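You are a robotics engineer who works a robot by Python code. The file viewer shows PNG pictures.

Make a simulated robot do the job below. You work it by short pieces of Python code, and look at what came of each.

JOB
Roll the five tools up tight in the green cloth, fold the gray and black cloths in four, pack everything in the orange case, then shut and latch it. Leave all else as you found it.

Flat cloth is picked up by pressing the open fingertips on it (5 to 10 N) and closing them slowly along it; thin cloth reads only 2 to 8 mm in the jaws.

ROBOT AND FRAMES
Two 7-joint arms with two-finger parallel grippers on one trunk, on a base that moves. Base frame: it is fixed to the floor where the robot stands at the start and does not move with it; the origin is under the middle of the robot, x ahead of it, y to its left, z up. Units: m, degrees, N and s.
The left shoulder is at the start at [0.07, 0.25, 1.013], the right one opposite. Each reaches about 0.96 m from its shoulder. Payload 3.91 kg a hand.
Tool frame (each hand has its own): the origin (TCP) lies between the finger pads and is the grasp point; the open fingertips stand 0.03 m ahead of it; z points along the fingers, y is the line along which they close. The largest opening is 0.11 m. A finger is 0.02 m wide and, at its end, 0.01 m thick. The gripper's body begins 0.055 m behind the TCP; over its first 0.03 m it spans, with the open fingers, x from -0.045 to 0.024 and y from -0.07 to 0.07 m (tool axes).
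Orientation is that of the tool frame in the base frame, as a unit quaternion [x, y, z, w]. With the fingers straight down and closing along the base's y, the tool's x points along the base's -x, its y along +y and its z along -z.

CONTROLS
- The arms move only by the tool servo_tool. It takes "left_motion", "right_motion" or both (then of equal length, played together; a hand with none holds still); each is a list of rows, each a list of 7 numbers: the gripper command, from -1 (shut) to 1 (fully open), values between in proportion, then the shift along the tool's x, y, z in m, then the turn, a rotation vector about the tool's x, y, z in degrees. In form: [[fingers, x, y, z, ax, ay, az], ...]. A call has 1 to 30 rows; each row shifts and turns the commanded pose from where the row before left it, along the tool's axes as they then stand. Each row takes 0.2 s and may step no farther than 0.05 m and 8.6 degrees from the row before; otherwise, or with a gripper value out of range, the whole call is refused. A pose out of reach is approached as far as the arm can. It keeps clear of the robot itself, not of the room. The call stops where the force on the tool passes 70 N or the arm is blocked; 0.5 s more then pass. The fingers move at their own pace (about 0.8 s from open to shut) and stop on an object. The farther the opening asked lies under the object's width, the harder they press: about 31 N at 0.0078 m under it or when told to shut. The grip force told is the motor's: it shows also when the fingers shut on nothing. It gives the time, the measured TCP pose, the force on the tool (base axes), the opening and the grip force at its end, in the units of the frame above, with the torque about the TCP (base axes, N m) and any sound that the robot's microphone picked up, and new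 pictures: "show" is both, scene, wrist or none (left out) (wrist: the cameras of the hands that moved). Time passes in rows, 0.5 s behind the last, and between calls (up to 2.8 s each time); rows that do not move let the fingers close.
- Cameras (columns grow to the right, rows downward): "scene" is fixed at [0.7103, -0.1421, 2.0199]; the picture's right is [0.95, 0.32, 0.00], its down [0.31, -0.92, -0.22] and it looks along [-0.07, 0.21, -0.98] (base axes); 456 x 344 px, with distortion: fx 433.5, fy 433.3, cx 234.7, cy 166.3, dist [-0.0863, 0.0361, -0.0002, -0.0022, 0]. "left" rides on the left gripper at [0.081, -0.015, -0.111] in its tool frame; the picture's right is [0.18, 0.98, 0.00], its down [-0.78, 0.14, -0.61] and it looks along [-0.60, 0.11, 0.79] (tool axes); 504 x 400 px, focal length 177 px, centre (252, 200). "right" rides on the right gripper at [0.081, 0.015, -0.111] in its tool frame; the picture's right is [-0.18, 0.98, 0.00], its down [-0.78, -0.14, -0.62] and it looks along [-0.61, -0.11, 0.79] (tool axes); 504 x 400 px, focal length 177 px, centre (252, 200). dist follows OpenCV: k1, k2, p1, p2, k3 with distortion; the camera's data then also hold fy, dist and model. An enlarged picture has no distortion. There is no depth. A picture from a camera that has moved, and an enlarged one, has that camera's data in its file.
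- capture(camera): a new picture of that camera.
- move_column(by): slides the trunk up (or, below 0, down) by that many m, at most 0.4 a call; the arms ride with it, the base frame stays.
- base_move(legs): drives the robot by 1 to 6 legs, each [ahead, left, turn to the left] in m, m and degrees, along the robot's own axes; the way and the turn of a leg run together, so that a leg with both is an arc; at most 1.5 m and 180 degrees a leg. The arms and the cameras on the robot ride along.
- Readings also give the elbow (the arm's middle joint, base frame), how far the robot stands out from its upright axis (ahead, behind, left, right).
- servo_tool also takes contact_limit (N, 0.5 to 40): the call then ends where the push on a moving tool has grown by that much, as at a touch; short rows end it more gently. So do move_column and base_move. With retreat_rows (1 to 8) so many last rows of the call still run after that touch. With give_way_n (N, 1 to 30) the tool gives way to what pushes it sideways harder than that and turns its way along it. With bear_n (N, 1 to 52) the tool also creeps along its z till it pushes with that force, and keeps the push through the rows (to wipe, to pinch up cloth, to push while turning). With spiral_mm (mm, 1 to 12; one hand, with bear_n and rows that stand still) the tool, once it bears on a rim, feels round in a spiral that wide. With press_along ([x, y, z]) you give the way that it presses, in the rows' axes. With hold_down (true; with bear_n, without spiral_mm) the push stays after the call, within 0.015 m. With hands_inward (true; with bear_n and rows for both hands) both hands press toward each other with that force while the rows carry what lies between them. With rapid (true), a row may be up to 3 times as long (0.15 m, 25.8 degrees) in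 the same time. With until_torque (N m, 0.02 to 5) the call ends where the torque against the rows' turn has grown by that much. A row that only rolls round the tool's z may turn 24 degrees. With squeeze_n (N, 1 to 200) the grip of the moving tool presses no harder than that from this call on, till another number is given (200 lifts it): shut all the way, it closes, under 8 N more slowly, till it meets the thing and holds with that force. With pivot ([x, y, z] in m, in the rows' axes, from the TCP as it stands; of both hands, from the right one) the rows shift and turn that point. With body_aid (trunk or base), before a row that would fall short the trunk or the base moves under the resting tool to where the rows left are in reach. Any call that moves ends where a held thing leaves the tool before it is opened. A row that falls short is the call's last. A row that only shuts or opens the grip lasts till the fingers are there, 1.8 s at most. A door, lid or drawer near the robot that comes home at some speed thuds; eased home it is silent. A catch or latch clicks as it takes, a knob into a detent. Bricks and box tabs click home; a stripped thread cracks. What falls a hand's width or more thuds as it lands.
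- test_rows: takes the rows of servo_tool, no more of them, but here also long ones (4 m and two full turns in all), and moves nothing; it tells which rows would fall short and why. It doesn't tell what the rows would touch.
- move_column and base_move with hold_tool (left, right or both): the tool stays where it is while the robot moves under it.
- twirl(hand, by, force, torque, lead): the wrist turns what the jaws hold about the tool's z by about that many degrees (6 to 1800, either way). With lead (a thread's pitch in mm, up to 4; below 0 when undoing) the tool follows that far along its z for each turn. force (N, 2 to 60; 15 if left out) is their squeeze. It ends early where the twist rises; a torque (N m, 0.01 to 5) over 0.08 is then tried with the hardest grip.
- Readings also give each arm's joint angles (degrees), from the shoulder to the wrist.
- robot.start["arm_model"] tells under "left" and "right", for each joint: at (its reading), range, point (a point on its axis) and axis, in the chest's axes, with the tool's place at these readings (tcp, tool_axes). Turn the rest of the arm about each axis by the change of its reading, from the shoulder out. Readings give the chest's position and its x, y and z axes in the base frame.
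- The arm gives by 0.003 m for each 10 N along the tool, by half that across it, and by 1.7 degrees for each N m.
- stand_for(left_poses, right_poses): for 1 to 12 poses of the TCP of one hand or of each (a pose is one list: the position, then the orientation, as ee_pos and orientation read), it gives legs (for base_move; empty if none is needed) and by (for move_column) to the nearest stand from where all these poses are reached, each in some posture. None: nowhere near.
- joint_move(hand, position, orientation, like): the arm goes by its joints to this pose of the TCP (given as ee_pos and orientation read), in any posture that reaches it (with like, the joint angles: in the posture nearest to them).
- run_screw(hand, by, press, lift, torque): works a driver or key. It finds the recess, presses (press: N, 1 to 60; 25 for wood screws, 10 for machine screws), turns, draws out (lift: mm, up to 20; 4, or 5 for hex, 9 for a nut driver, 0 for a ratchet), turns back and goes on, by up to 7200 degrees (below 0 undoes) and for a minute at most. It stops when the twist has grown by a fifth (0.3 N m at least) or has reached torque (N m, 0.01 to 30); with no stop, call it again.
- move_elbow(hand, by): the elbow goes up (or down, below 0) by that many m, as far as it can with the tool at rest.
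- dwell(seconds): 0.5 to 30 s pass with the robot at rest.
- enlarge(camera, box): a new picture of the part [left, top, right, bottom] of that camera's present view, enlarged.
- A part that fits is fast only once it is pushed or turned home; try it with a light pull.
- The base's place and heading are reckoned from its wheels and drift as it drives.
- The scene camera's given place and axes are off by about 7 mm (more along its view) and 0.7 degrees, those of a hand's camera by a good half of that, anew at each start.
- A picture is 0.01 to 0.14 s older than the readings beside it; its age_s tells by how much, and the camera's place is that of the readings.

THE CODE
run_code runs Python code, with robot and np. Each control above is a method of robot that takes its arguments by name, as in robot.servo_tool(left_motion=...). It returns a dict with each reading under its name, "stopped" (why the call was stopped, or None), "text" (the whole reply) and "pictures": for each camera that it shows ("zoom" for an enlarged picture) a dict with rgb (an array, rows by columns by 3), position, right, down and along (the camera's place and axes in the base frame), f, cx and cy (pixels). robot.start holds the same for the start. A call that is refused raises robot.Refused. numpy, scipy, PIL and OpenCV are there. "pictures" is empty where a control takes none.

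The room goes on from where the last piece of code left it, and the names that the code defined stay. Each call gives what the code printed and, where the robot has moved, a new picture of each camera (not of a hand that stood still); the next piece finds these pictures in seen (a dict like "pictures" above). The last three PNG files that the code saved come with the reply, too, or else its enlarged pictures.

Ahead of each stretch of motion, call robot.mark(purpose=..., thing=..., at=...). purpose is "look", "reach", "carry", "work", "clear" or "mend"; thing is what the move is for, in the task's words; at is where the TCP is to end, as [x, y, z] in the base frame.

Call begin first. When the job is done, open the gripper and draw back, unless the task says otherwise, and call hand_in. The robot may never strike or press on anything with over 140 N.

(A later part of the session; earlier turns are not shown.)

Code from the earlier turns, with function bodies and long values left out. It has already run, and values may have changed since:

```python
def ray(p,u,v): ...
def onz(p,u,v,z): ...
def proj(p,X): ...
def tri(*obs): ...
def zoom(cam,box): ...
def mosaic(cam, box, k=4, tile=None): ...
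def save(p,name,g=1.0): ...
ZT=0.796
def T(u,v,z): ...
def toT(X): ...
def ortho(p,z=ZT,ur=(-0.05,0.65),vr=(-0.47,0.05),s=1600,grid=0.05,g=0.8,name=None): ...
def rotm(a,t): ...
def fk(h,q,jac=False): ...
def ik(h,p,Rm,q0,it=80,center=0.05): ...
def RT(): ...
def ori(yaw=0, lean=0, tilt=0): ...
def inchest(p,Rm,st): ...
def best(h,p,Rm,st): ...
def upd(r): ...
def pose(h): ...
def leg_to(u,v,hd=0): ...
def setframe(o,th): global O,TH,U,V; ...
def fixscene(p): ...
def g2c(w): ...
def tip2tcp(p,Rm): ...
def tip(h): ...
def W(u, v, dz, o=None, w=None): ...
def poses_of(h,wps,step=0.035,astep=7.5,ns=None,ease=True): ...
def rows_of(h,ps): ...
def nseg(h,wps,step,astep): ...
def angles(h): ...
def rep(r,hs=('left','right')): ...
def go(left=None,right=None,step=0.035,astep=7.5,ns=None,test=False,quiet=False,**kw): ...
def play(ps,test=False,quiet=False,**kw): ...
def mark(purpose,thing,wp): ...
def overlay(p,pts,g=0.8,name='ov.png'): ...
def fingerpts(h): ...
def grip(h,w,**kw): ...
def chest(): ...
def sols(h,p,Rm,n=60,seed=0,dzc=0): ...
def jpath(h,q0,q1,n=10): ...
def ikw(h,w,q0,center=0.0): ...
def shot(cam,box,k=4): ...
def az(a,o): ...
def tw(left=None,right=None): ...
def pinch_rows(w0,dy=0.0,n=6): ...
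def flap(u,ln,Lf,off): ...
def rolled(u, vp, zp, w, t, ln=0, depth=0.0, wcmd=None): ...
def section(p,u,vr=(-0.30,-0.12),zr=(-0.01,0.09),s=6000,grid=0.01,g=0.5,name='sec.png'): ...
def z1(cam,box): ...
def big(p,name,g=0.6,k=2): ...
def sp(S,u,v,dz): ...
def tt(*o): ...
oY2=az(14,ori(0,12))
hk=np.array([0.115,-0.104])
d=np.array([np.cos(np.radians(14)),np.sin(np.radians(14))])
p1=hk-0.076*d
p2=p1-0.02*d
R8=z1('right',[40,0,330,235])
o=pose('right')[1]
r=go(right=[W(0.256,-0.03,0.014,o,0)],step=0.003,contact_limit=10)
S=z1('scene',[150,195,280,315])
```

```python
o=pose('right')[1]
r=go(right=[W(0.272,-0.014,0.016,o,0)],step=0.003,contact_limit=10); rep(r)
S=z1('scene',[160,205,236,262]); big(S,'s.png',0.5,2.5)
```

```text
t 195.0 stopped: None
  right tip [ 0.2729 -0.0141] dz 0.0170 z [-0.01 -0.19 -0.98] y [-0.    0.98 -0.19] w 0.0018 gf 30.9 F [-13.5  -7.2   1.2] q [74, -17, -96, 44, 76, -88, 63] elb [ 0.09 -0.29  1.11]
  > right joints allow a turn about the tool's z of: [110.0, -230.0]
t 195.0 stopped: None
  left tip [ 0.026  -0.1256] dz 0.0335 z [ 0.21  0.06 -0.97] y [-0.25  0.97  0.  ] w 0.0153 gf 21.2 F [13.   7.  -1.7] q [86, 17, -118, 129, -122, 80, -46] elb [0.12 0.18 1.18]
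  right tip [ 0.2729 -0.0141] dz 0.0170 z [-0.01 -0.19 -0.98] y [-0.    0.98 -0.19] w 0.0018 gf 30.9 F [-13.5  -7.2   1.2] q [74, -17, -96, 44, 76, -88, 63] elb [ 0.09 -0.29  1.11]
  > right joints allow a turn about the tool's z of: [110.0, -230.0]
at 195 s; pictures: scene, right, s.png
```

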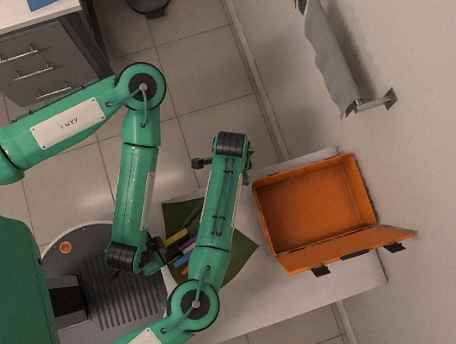

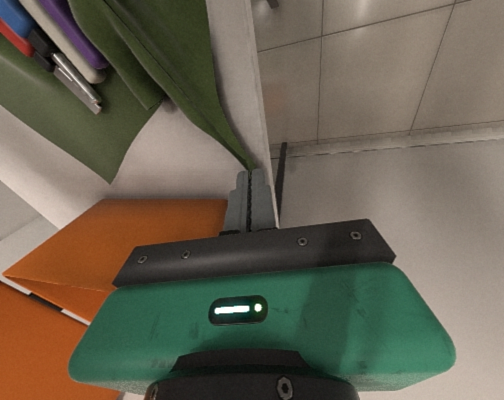

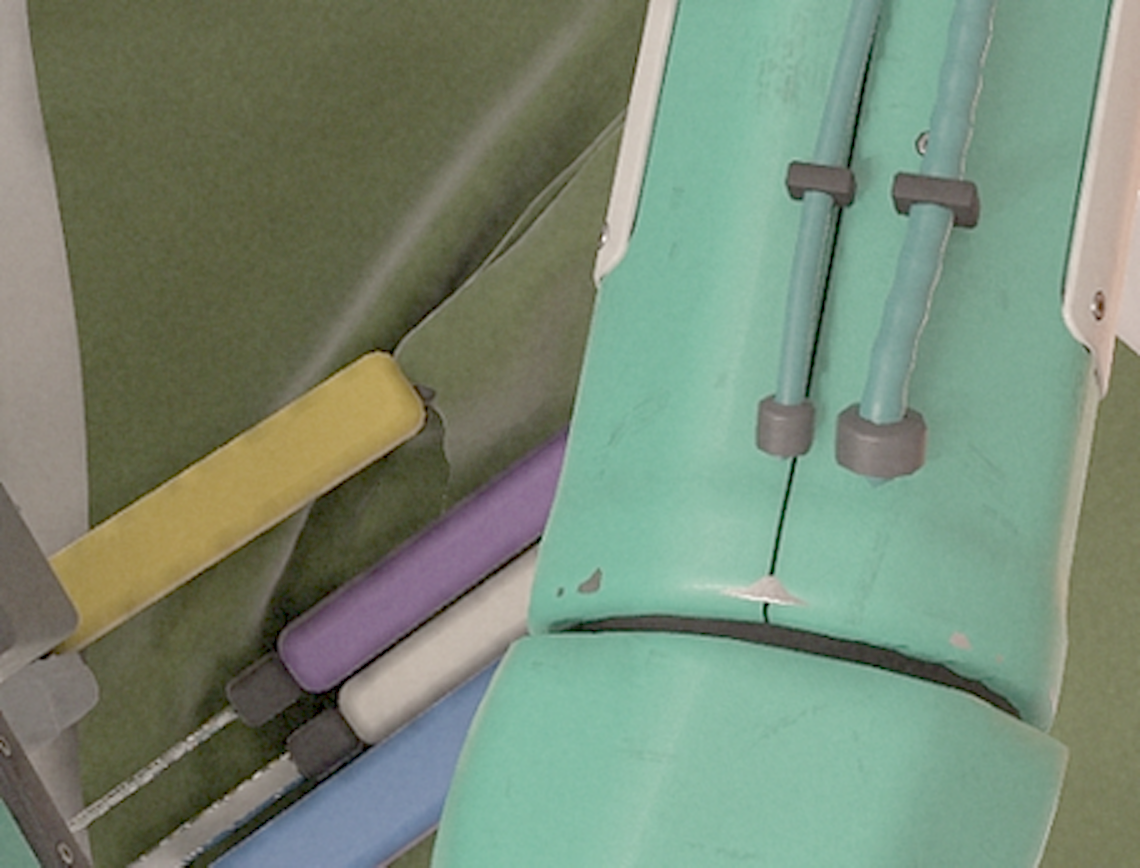

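```python
oY3=az(19,ori(0,12))
r=go(left=[W(0.004,-0.139,0.035,oY3,0)],step=0.003,contact_limit=10); rep(r)
S=z1('scene',[160,205,236,262]); big(S,'s.png',0.5,2.5)
```

```text
t 196.8 stopped: stopped in row 6 (left hand): the force on the tool changed by as much as was asked; the commanded pose now lies on the row's line, as far along as the tool got
  left tip [ 0.0215 -0.1287] dz 0.0335 z [ 0.21  0.07 -0.97] y [-0.29  0.96  0.  ] w 0.015 gf 20.5 F [10.6  5.7 -1.4] q [85, 16, -117, 129, -122, 81, -43] elb [0.12 0.17 1.17]
  > left joints allow a turn about the tool's z of: [150.0, -250.0]
  > stopped in row 6 (left hand): the force on the tool changed by as much as was asked; the commanded pose now lies on the row's line, as far along as the tool got
t 196.8 stopped: stopped in row 6 (left hand): the force on the tool changed by as much as was asked; the commanded pose now lies on the row's line, as far along as the tool got
  left tip [ 0.0215 -0.1287] dz 0.0335 z [ 0.21  0.07 -0.97] y [-0.29  0.96  0.  ] w 0.015 gf 20.5 F [10.6  5.7 -1.4] q [85, 16, -117, 129, -122, 81, -43] elb [0.12 0.17 1.17]
  right tip [ 0.267  -0.0157] dz 0.0161 z [-0.04 -0.2  -0.98] y [-0.01  0.98 -0.2 ] w 0.0018 gf 31.0 F [-10.8  -5.8   0.7] q [74, -18, -96, 43, 76, -90, 63] elb [ 0.09 -0.28  1.11]
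  > left joints allow a turn about the tool's z of: [150.0, -250.0]
  > stopped in row 6 (left hand): the force on the tool changed by as much as was asked; the commanded pose now lies on the row's line, as far along as the tool got
at 197 s; pictures: scene, right, left, s.png
```

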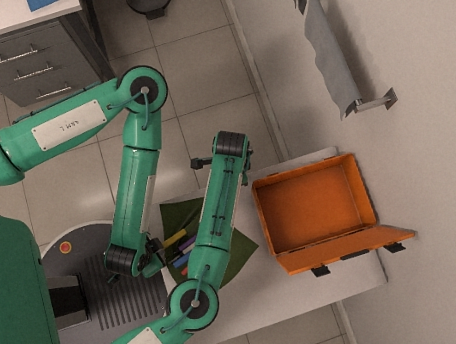

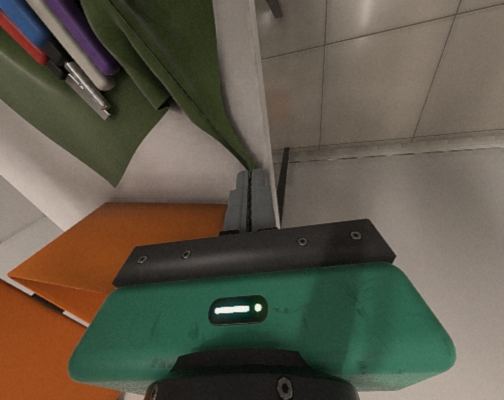

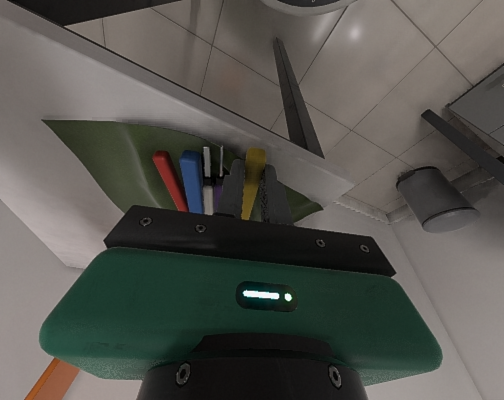

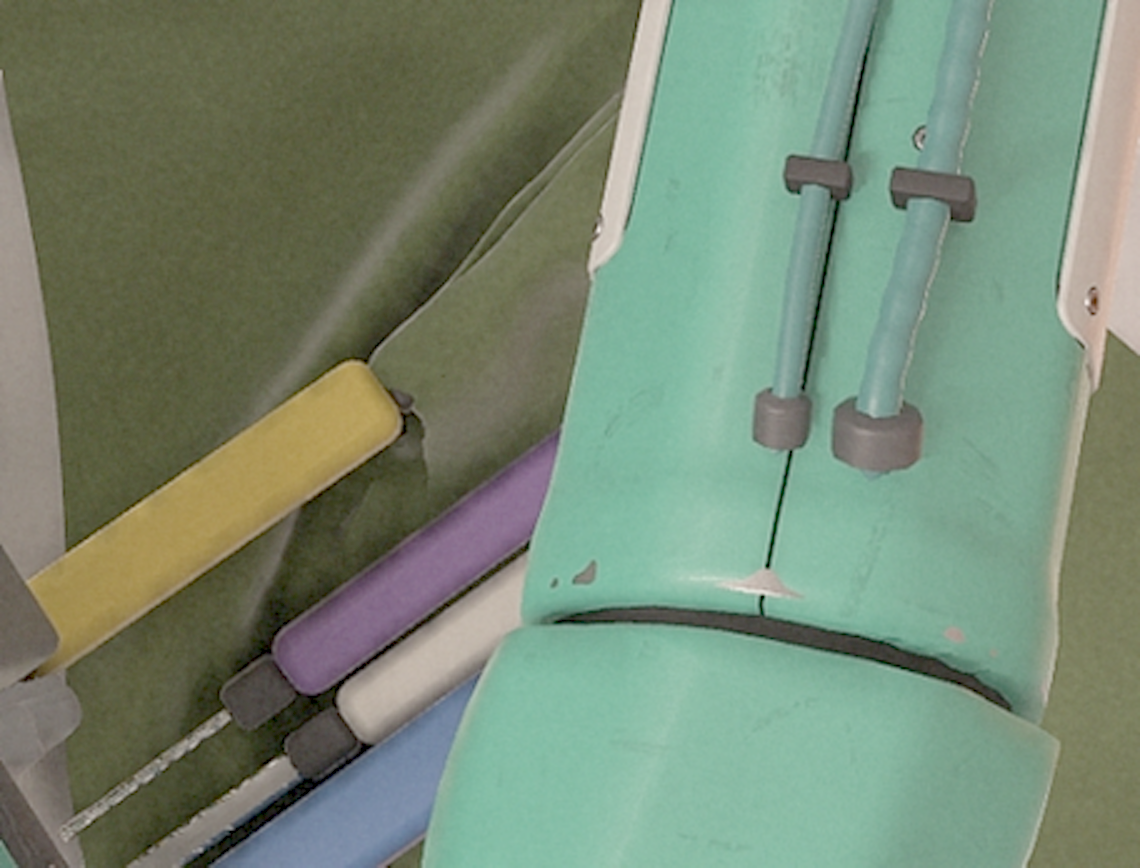

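```python
hk=np.array([0.101,-0.104,0.0355]); a=np.radians(17)
def ypose(p,hk=hk,a=a,L=0.083):
    q=hk-L*np.array([np.cos(a)*np.cos(np.radians(p)),np.sin(a)*np.cos(np.radians(p)),-np.sin(np.radians(p))])
    return W(q[0],q[1],q[2]-0.002,az(np.degrees(a),ori(0,12-p)),0)
o=pose('right')[1]
Lw=[ypose(10),ypose(20),ypose(28)]; Rw=[W(0.268,-0.016,0.036,o,0),W(0.266,-0.017,0.056,o,0),W(0.263,-0.018,0.075,o,0)]
t=go(Lw,Rw,step=0.008,astep=4,test=True)
if 'fall short' not in t['text']:
    r=go(Lw,Rw,step=0.008,astep=4)
    S=z1('scene',[150,195,280,315]); big(S,'s.png',0.5)
    R8=z1('right',[40,0,330,235]); big(R8,'r.png')
```

```text
9 rows: every row is in reach
t 199.4 stopped: None
  left tip [ 0.0282 -0.1264] dz 0.0739 z [-0.28 -0.1  -0.96] y [-0.29  0.96 -0.01] w 0.015 gf 20.8 F [-0.3 -0.   2.1] q [85, 29, -106, 120, -87, 70, -75] elb [0.09 0.25 1.18]
  right tip [ 0.2652 -0.0181] dz 0.0753 z [-0.03 -0.19 -0.98] y [-0.    0.98 -0.19] w 0.0015 gf 30.8 F [ 0.   0.  -0.3] q [78, -14, -92, 51, 77, -94, 66] elb [ 0.1  -0.3   1.13]
  > left joints allow a turn about the tool's z of: [90.0, -250.0]
  > right joints allow a turn about the tool's z of: [110.0, -230.0]
at 199 s; pictures: scene, right, left, s.png, r.png
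```

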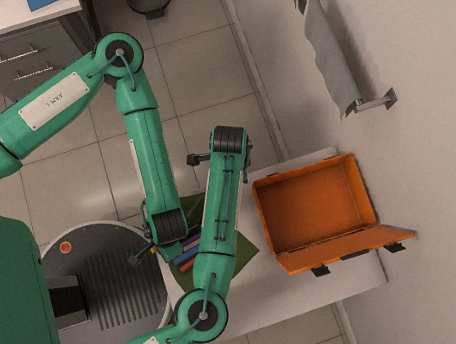

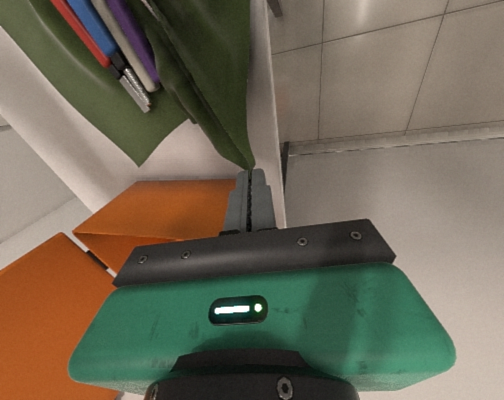

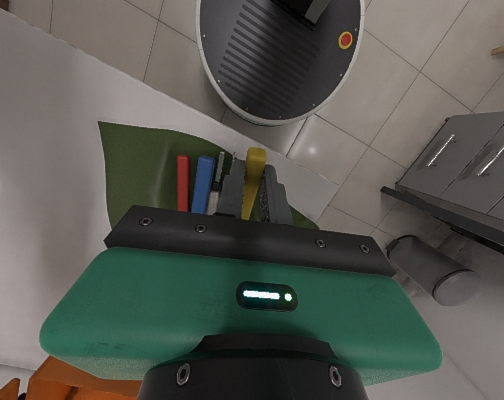

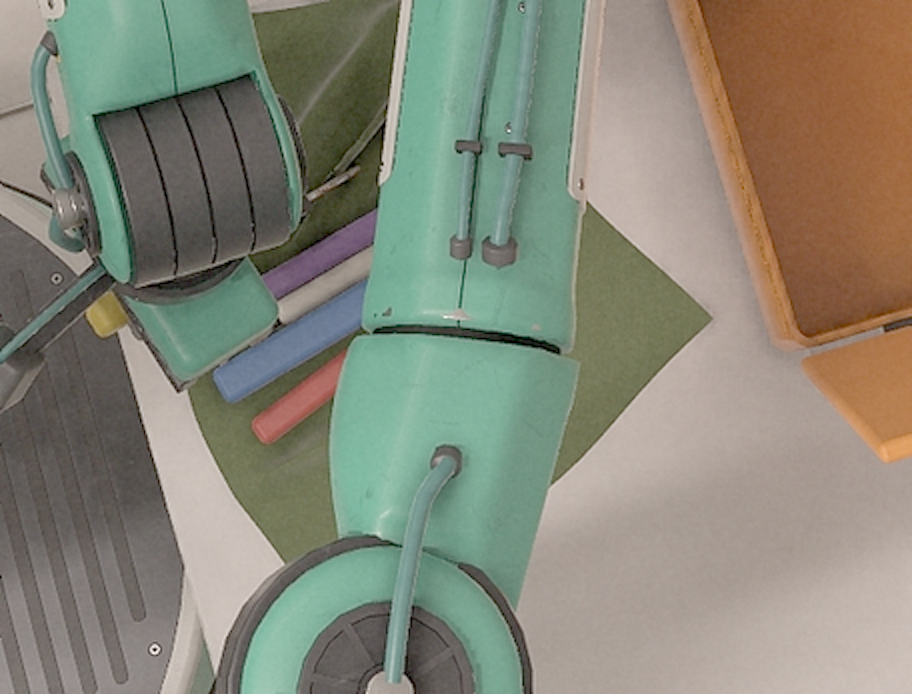

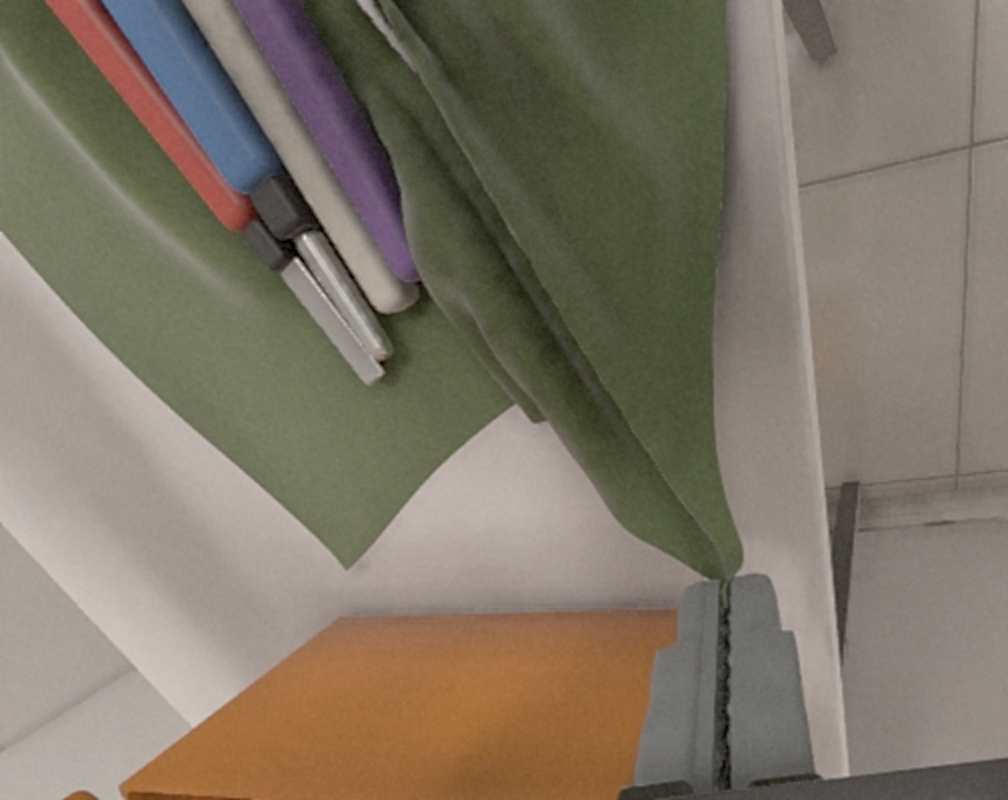

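```python
Lw=[W(0.018,-0.128,0.085,az(17,ori(0,-10)),0),W(0.012,-0.125,0.08,az(10,ori(0,12)),0)]
r=go(left=Lw,step=0.008,astep=6); rep(r)
S=z1('scene',[150,195,280,315]); big(S,'s.png',0.5)
R8=z1('right',[40,0,330,235]); big(R8,'r.png')
```

```text
t 201.1 stopped: None
  left tip [ 0.0116 -0.1252] dz 0.0794 z [ 0.21  0.04 -0.98] y [-0.17  0.98 -0.  ] w 0.015 gf 20.3 F [ 0.  0. -1.] q [91, 18, -115, 134, -116, 80, -48] elb [0.12 0.18 1.21]
  > left joints allow a turn about the tool's z of: [150.0, -240.0]
t 201.1 stopped: None
  left tip [ 0.0116 -0.1252] dz 0.0794 z [ 0.21  0.04 -0.98] y [-0.17  0.98 -0.  ] w 0.015 gf 20.3 F [ 0.  0. -1.] q [91, 18, -115, 134, -116, 80, -48] elb [0.12 0.18 1.21]
  right tip [ 0.2651 -0.018 ] dz 0.0755 z [-0.03 -0.19 -0.98] y [-0.    0.98 -0.19] w 0.0015 gf 31.3 F [0.  0.  0.1] q [78, -15, -92, 51, 77, -94, 66] elb [ 0.1  -0.3   1.13]
  > left joints allow a turn about the tool's z of: [150.0, -240.0]
at 201 s; pictures: scene, left, s.png, r.png
```

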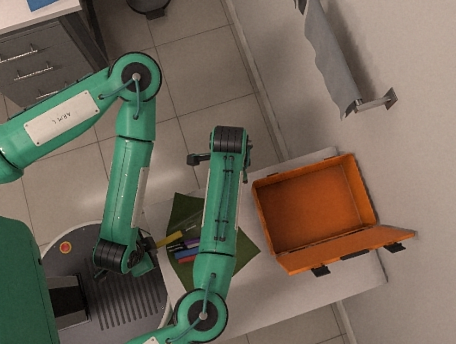

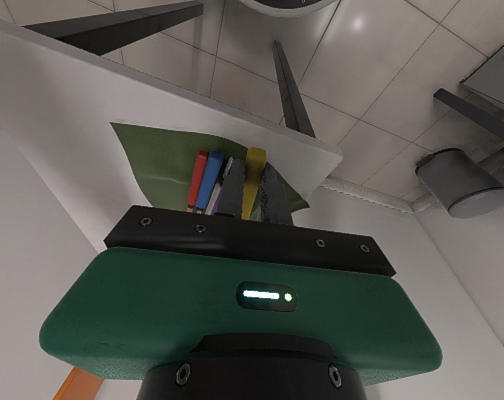

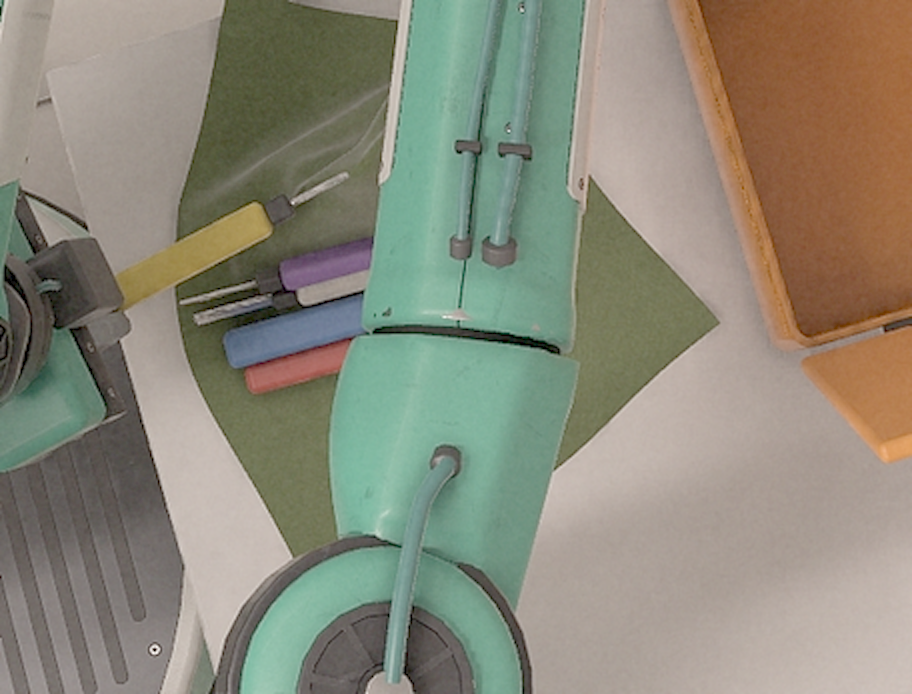

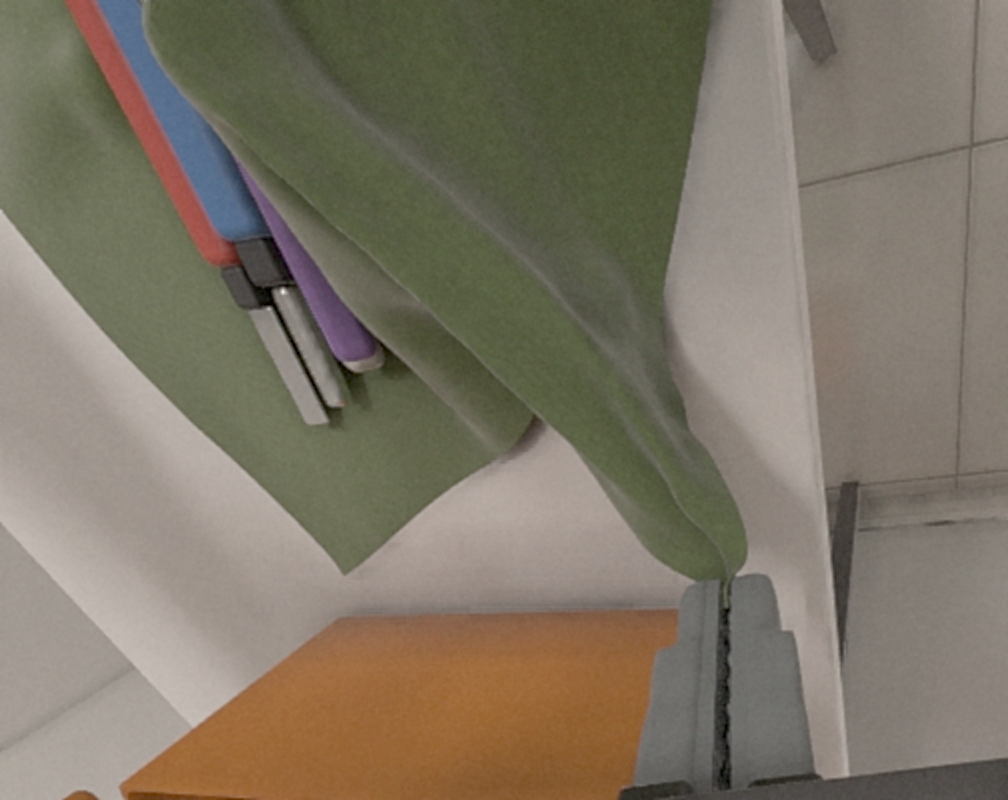

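```python
S=z1('scene',[165,200,241,257]); big(S,'s.png',0.5,2.5)
R8=z1('right',[60,0,260,120]); big(R8,'r.png')
```

```text
at 201 s; pictures: s.png, r.png
```

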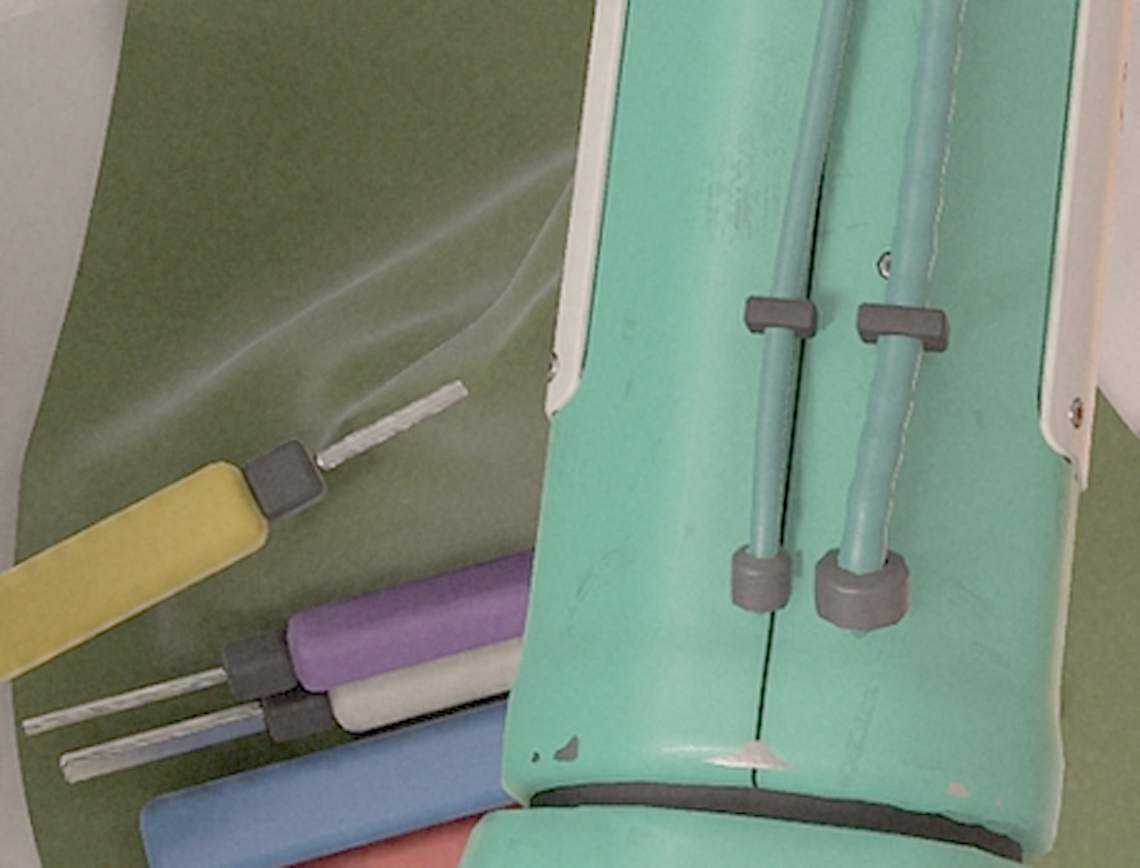

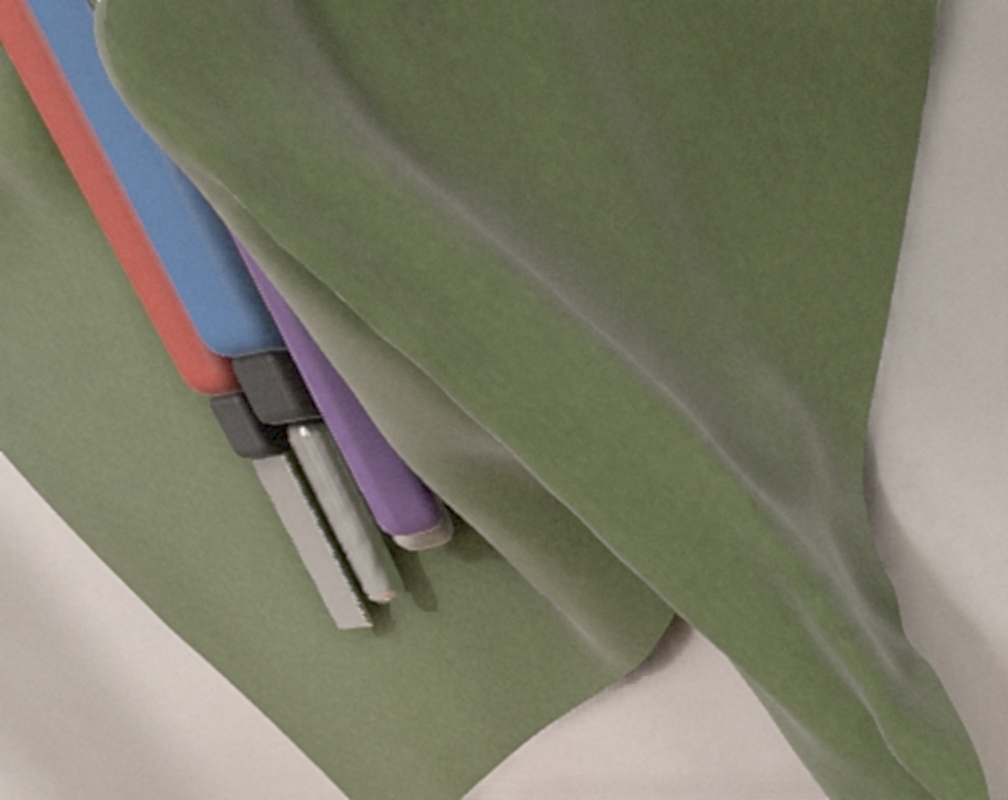

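```python
o=ori(0,0,-8)
Rw=[W(0.30,-0.004,0.07,o,0)]
t=go(right=Rw,step=0.004,test=True)
if 'fall short' not in t['text']:
    r=go(right=Rw,step=0.004,contact_limit=12); rep(r)
    S=z1('scene',[165,200,241,257]); big(S,'s.png',0.5,2.5)
    R8=z1('right',[40,0,330,235]); big(R8,'r.png')
```

```text
10 rows: every row is in reach
t 204.5 stopped: None
  right tip [ 0.2995 -0.0046] dz 0.0709 z [-0.   -0.14 -0.99] y [-0.    0.99 -0.14] w 0.0015 gf 30.7 F [-0.1 -0.1  0.1] q [78, -18, -92, 41, 78, -90, 60] elb [ 0.09 -0.28  1.14]
  > right joints allow a turn about the tool's z of: [110.0, -230.0]
t 204.5 stopped: None
  left tip [ 0.0117 -0.125 ] dz 0.0793 z [ 0.2   0.04 -0.98] y [-0.18  0.98  0.  ] w 0.015 gf 20.8 F [-0.3 -0.1 -0.7] q [91, 18, -115, 134, -116, 80, -48] elb [0.12 0.18 1.21]
  right tip [ 0.2995 -0.0046] dz 0.0709 z [-0.   -0.14 -0.99] y [-0.    0.99 -0.14] w 0.0015 gf 30.7 F [-0.1 -0.1  0.1] q [78, -18, -92, 41, 78, -90, 60] elb [ 0.09 -0.28  1.14]
  > right joints allow a turn about the tool's z of: [110.0, -230.0]
at 204 s; pictures: scene, right, s.png, r.png
```

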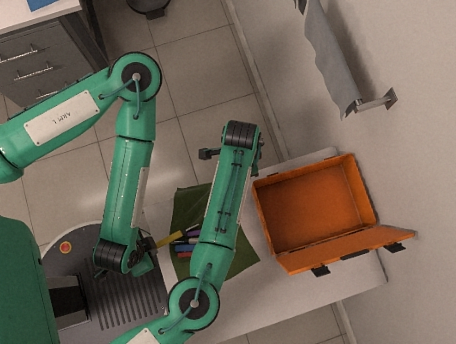

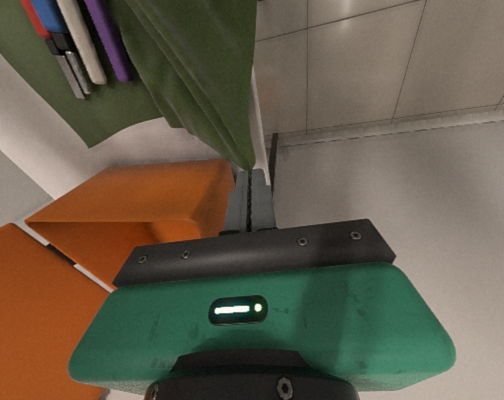

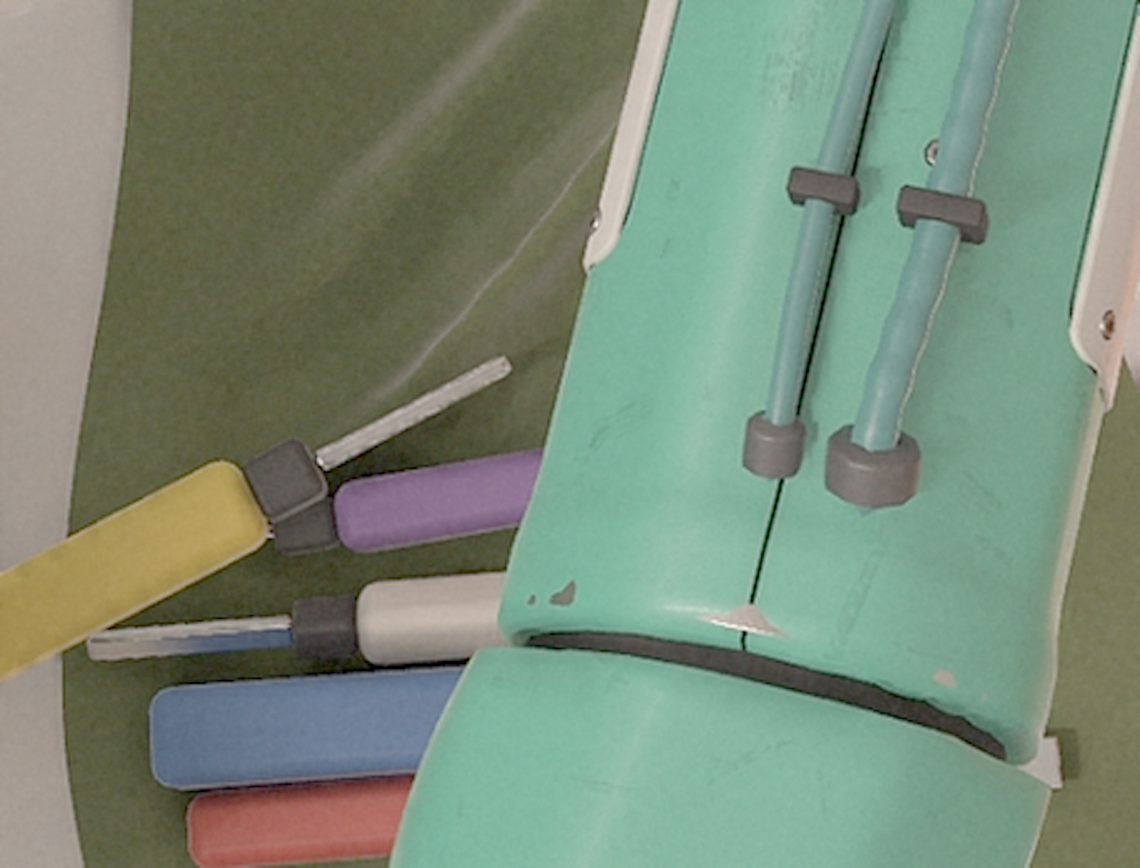

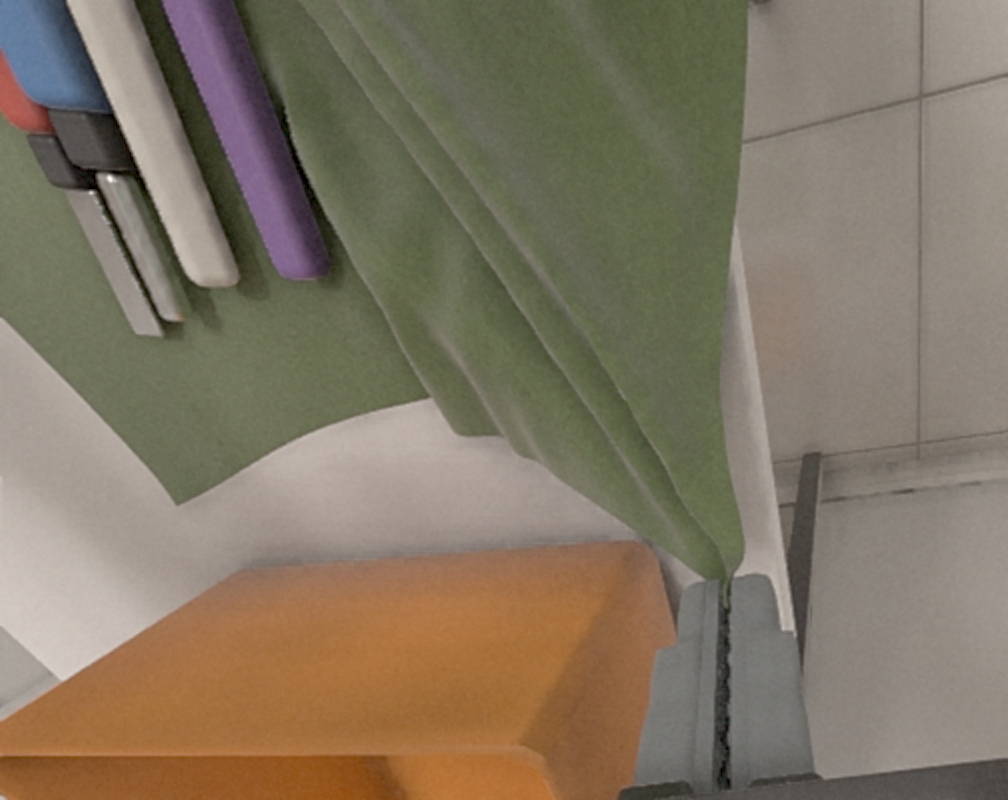

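```python
r=go(right=[W(0.275,-0.018,0.04,ori(0,0,-10),0),W(0.257,-0.028,0.008,ori(0,0,-12),0)],step=0.012,quiet=True)
r=grip('right',0.02)
Rw=[W(0.25,-0.022,0.04,ori(0,0,-10),0.028),W(0.22,-0.12,0.09,ori(0,0,10),0.034),W(0.22,-0.27,0.09,ori(0,0,30),0.034)]
r=go(right=Rw,step=[0.012,0.04,0.04])
S=shot('scene',[140,175,280,325],5); ortho(S,z=ZT+0.004,name='o3.png',ur=(-0.02,0.32),vr=(-0.36,0.04),s=2800,grid=0.02,g=0.6)
R8=z1('right',[100,0,400,235]); big(R8,'r.png')
```

```text
t 207.0 stopped: None
  right tip [ 0.2567 -0.028 ] dz 0.0068 z [ 0.   -0.21 -0.98] y [-0.    0.98 -0.21] w 0.0195 gf 0.1 F [0.2 0.1 0.2] q [73, -14, -96, 52, 73, -89, 68] elb [ 0.09 -0.31  1.1 ]
  > right joints allow a turn about the tool's z of: [110.0, -240.0]
t 209.7 stopped: None
  right tip [ 0.2193 -0.2719] dz 0.0911 z [ 0.    0.5  -0.87] y [0.   0.87 0.5 ] w 0.0327 gf 0.1 F [0.1 0.3 0.2] q [65, 43, -77, 104, 88, -65, 54] elb [ 0.   -0.68  1.09]
  > right joints allow a turn about the tool's z of: [120.0, -220.0]
at 210 s; pictures: scene, right, o3.png, r.png
```

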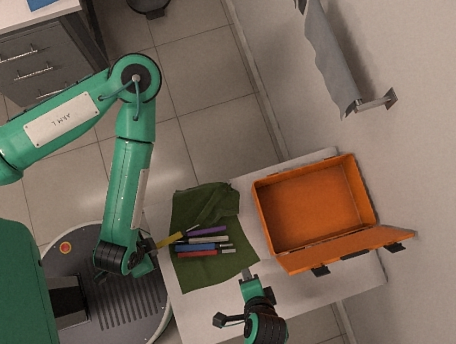

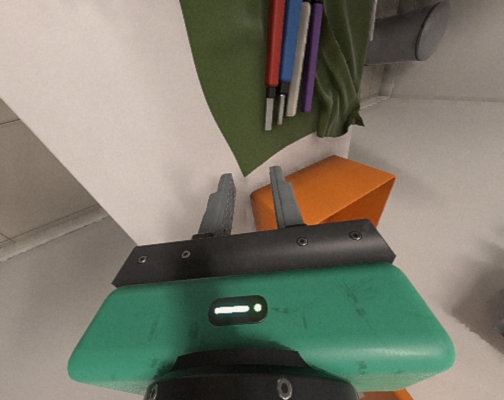

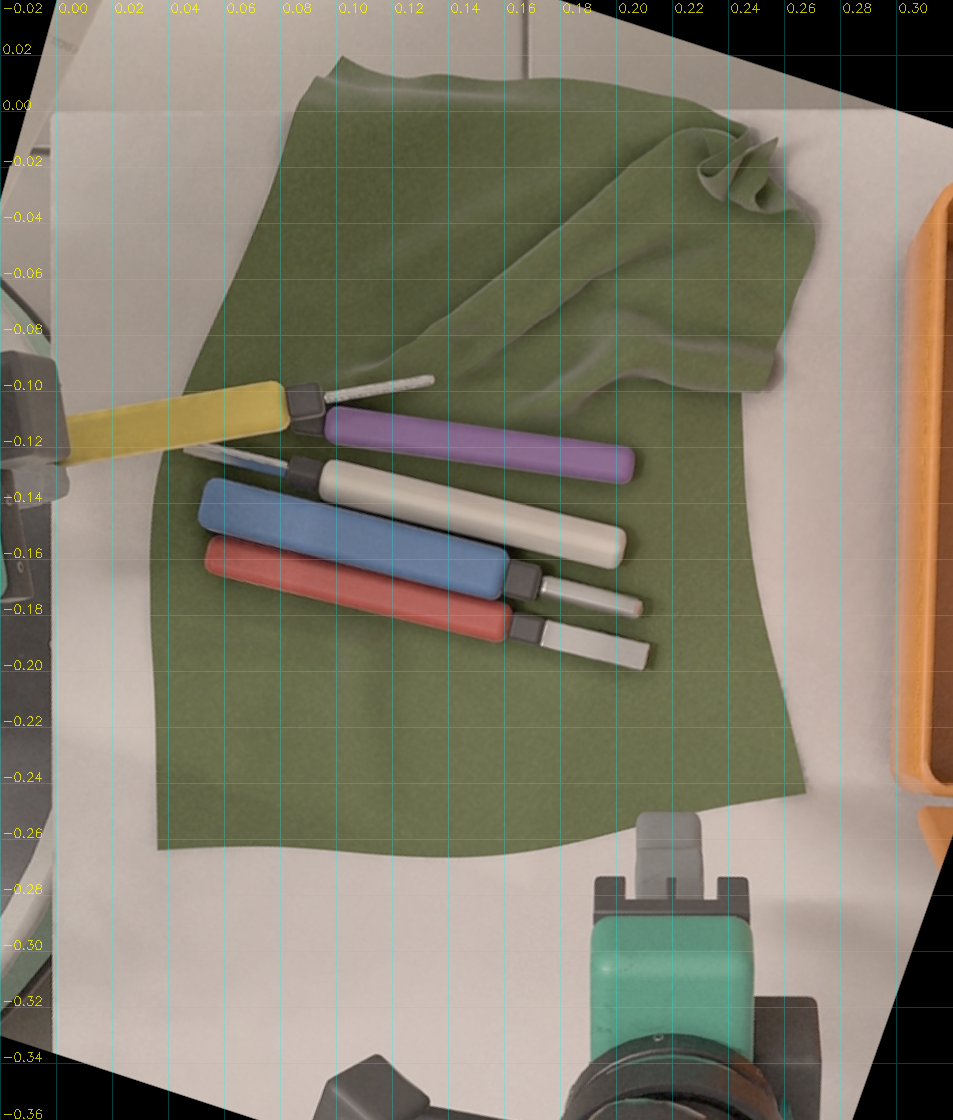

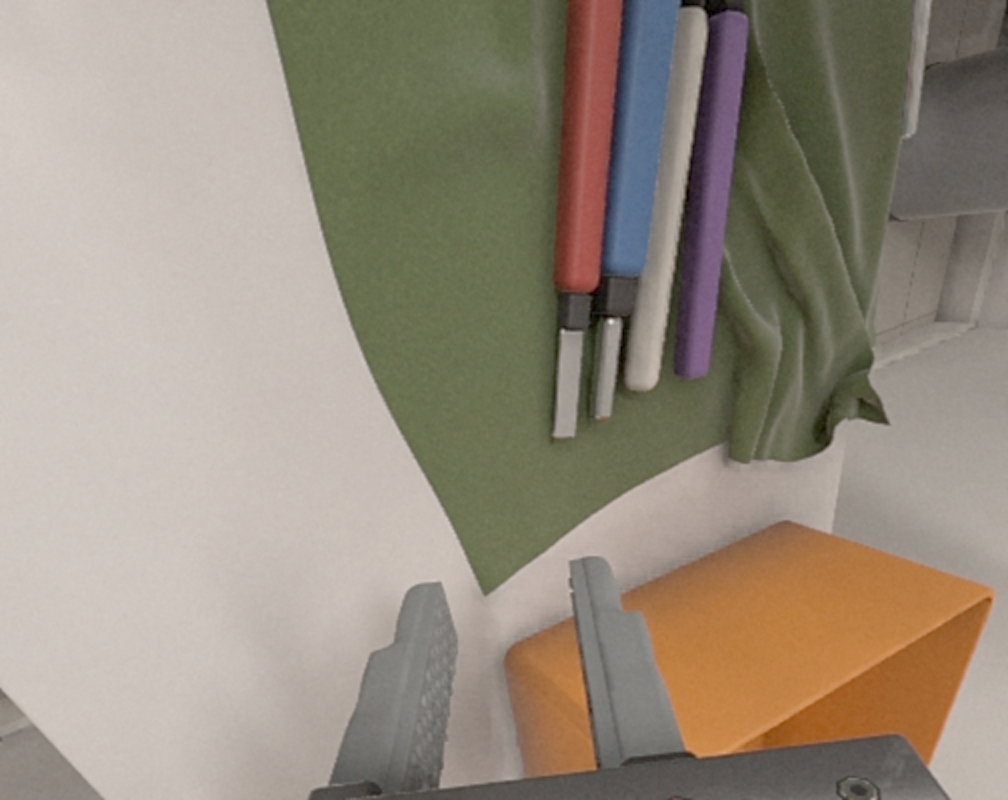

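```python
oU=ori(-8)
Lw=[W(0.02,-0.06,0.085,az(5,ori(0,12,-5)),0),W(0.04,0.03,0.09,az(0,ori(0,12,-12)),0)]
Rw=[W(0.20,-0.2,0.075,ori(-4,0,14),0.026),W(0.175,-0.122,0.04,oU,0.022)]
t=go(Lw,Rw,test=True)
if 'fall short' not in t['text']:
    mark('mend','purple tool',W(0.175,-0.122,0.006,oU))
    r=go(Lw,Rw,step=0.03)
    R8=shot('right',[130,0,340,245],5); overlay(R8,fingerpts('right'),0.6)
    ortho(R8,z=ZT+0.011,name='o1.png',ur=(0.03,0.28),vr=(-0.22,-0.06),s=4000,grid=0.02,g=0.6)
```

```text
6 rows: every row is in reach
t 211.6 stopped: None
  left tip [0.0403 0.0321] dz 0.0892 z [ 0.2  -0.21 -0.96] y [ 0.    0.98 -0.21] w 0.015 gf 20.5 F [ 0.1  0.1 -1.1] q [96, 62, -123, 142, -123, 59, -90] elb [-0.06  0.42  1.22]
  right tip [ 0.1748 -0.12  ] dz 0.0396 z [ 0.  0. -1.] y [0.14 0.99 0.  ] w 0.0225 gf 0.1 F [-0.2  0.1  0. ] q [72, 12, -92, 93, 72, -86, 90] elb [ 0.1  -0.48  1.09]
  > left joints allow a turn about the tool's z of: [90.0, -270.0]
  > right joints allow a turn about the tool's z of: [100.0, -260.0]
at 212 s; pictures: scene, right, left, ov.png, o1.png
```

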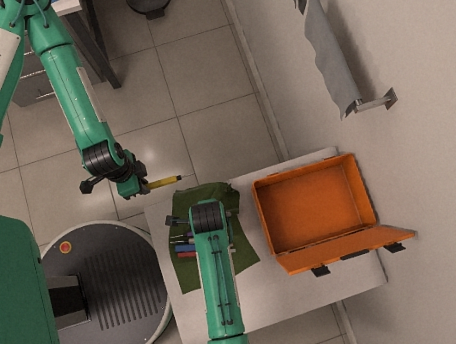

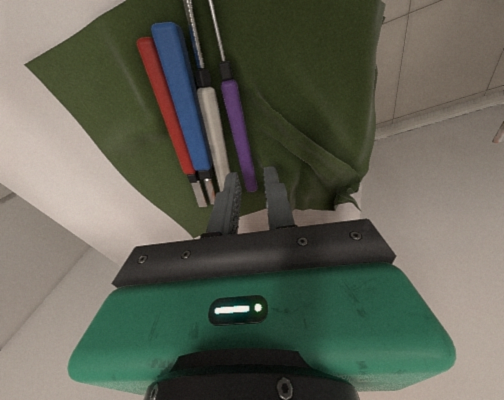

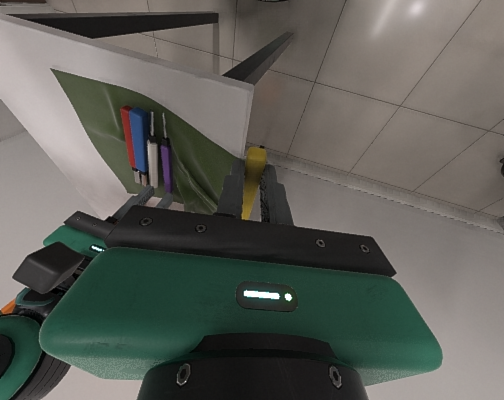

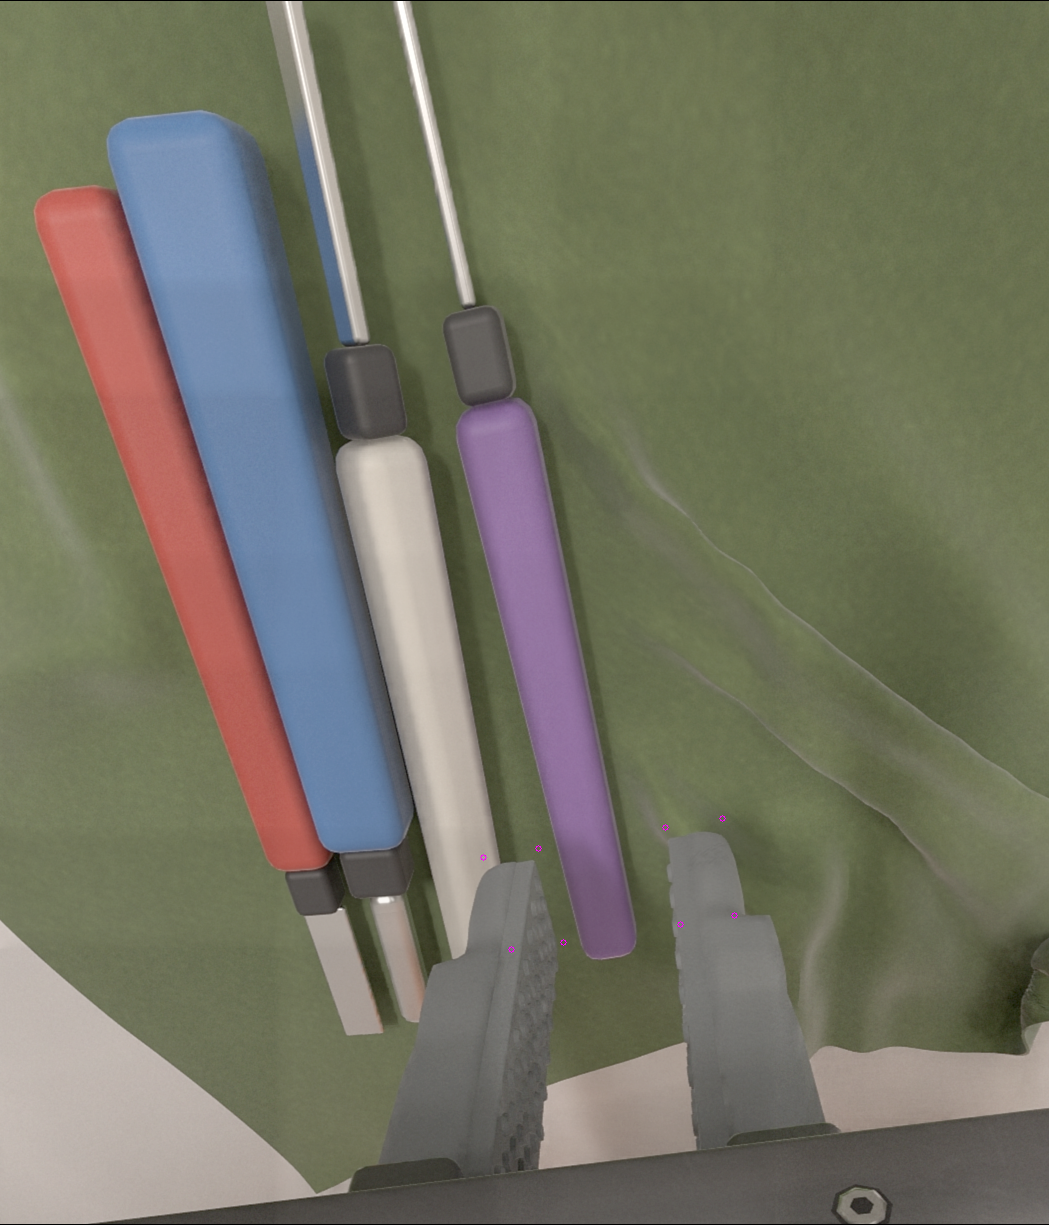

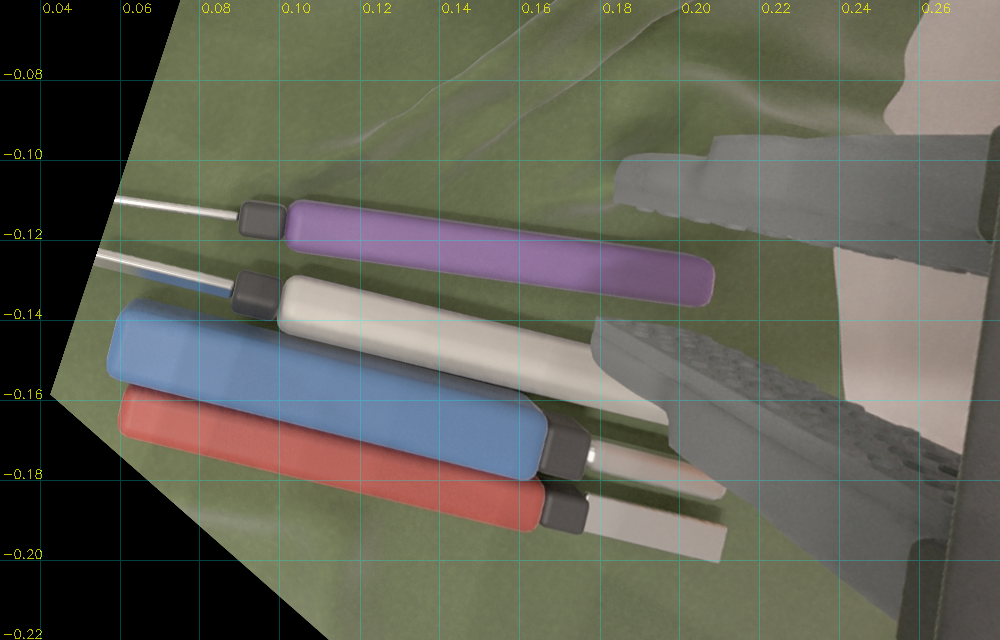

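```python
r=go(right=[W(0.181,-0.1258,0.02,oU,0.019)],step=0.01,quiet=True)
r=go(right=[W(0.181,-0.1258,0.0062,oU,0.019)],step=0.004,contact_limit=3)
if not r['stopped']:
    r=grip('right',0.0,squeeze_n=20)
    oW=ori(-12.5)
    r=go(right=[W(0.181,-0.127,0.024,oU),W(0.179,-0.145,0.029,ori(-11)),W(0.178,-0.152,0.026,oW)],step=0.008)
    R8=shot('right',[170,20,310,245],5); overlay(R8,fingerpts('right'),0.6)
```

```text
t 214.7 stopped: None
  right tip [ 0.1811 -0.1257] dz 0.0062 z [-0. -0. -1.] y [ 0.14  0.99 -0.  ] w 0.0195 gf 0.1 F [-0.2  0.1  0.3] q [70, 12, -93, 90, 70, -84, 88] elb [ 0.1  -0.48  1.07]
  > right joints allow a turn about the tool's z of: [110.0, -260.0]
t 215.8 stopped: None
  right tip [ 0.1814 -0.1255] dz 0.0063 z [-0. -0. -1.] y [ 0.14  0.99 -0.  ] w 0.012 gf 17.6 F [-0.1 -0.   0.2] q [70, 11, -93, 90, 70, -84, 88] elb [ 0.1  -0.48  1.07]
  > right joints allow a turn about the tool's z of: [110.0, -260.0]
t 217.7 stopped: None
  right tip [ 0.1786 -0.152 ] dz 0.0259 z [ 0. -0. -1.] y [ 0.21  0.98 -0.  ] w 0.012 gf 18.0 F [0.2 0.1 0.2] q [71, 16, -92, 95, 71, -85, 92] elb [ 0.09 -0.51  1.08]
  > right joints allow a turn about the tool's z of: [100.0, -260.0]
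at 218 s; pictures: scene, right, ov.png
```

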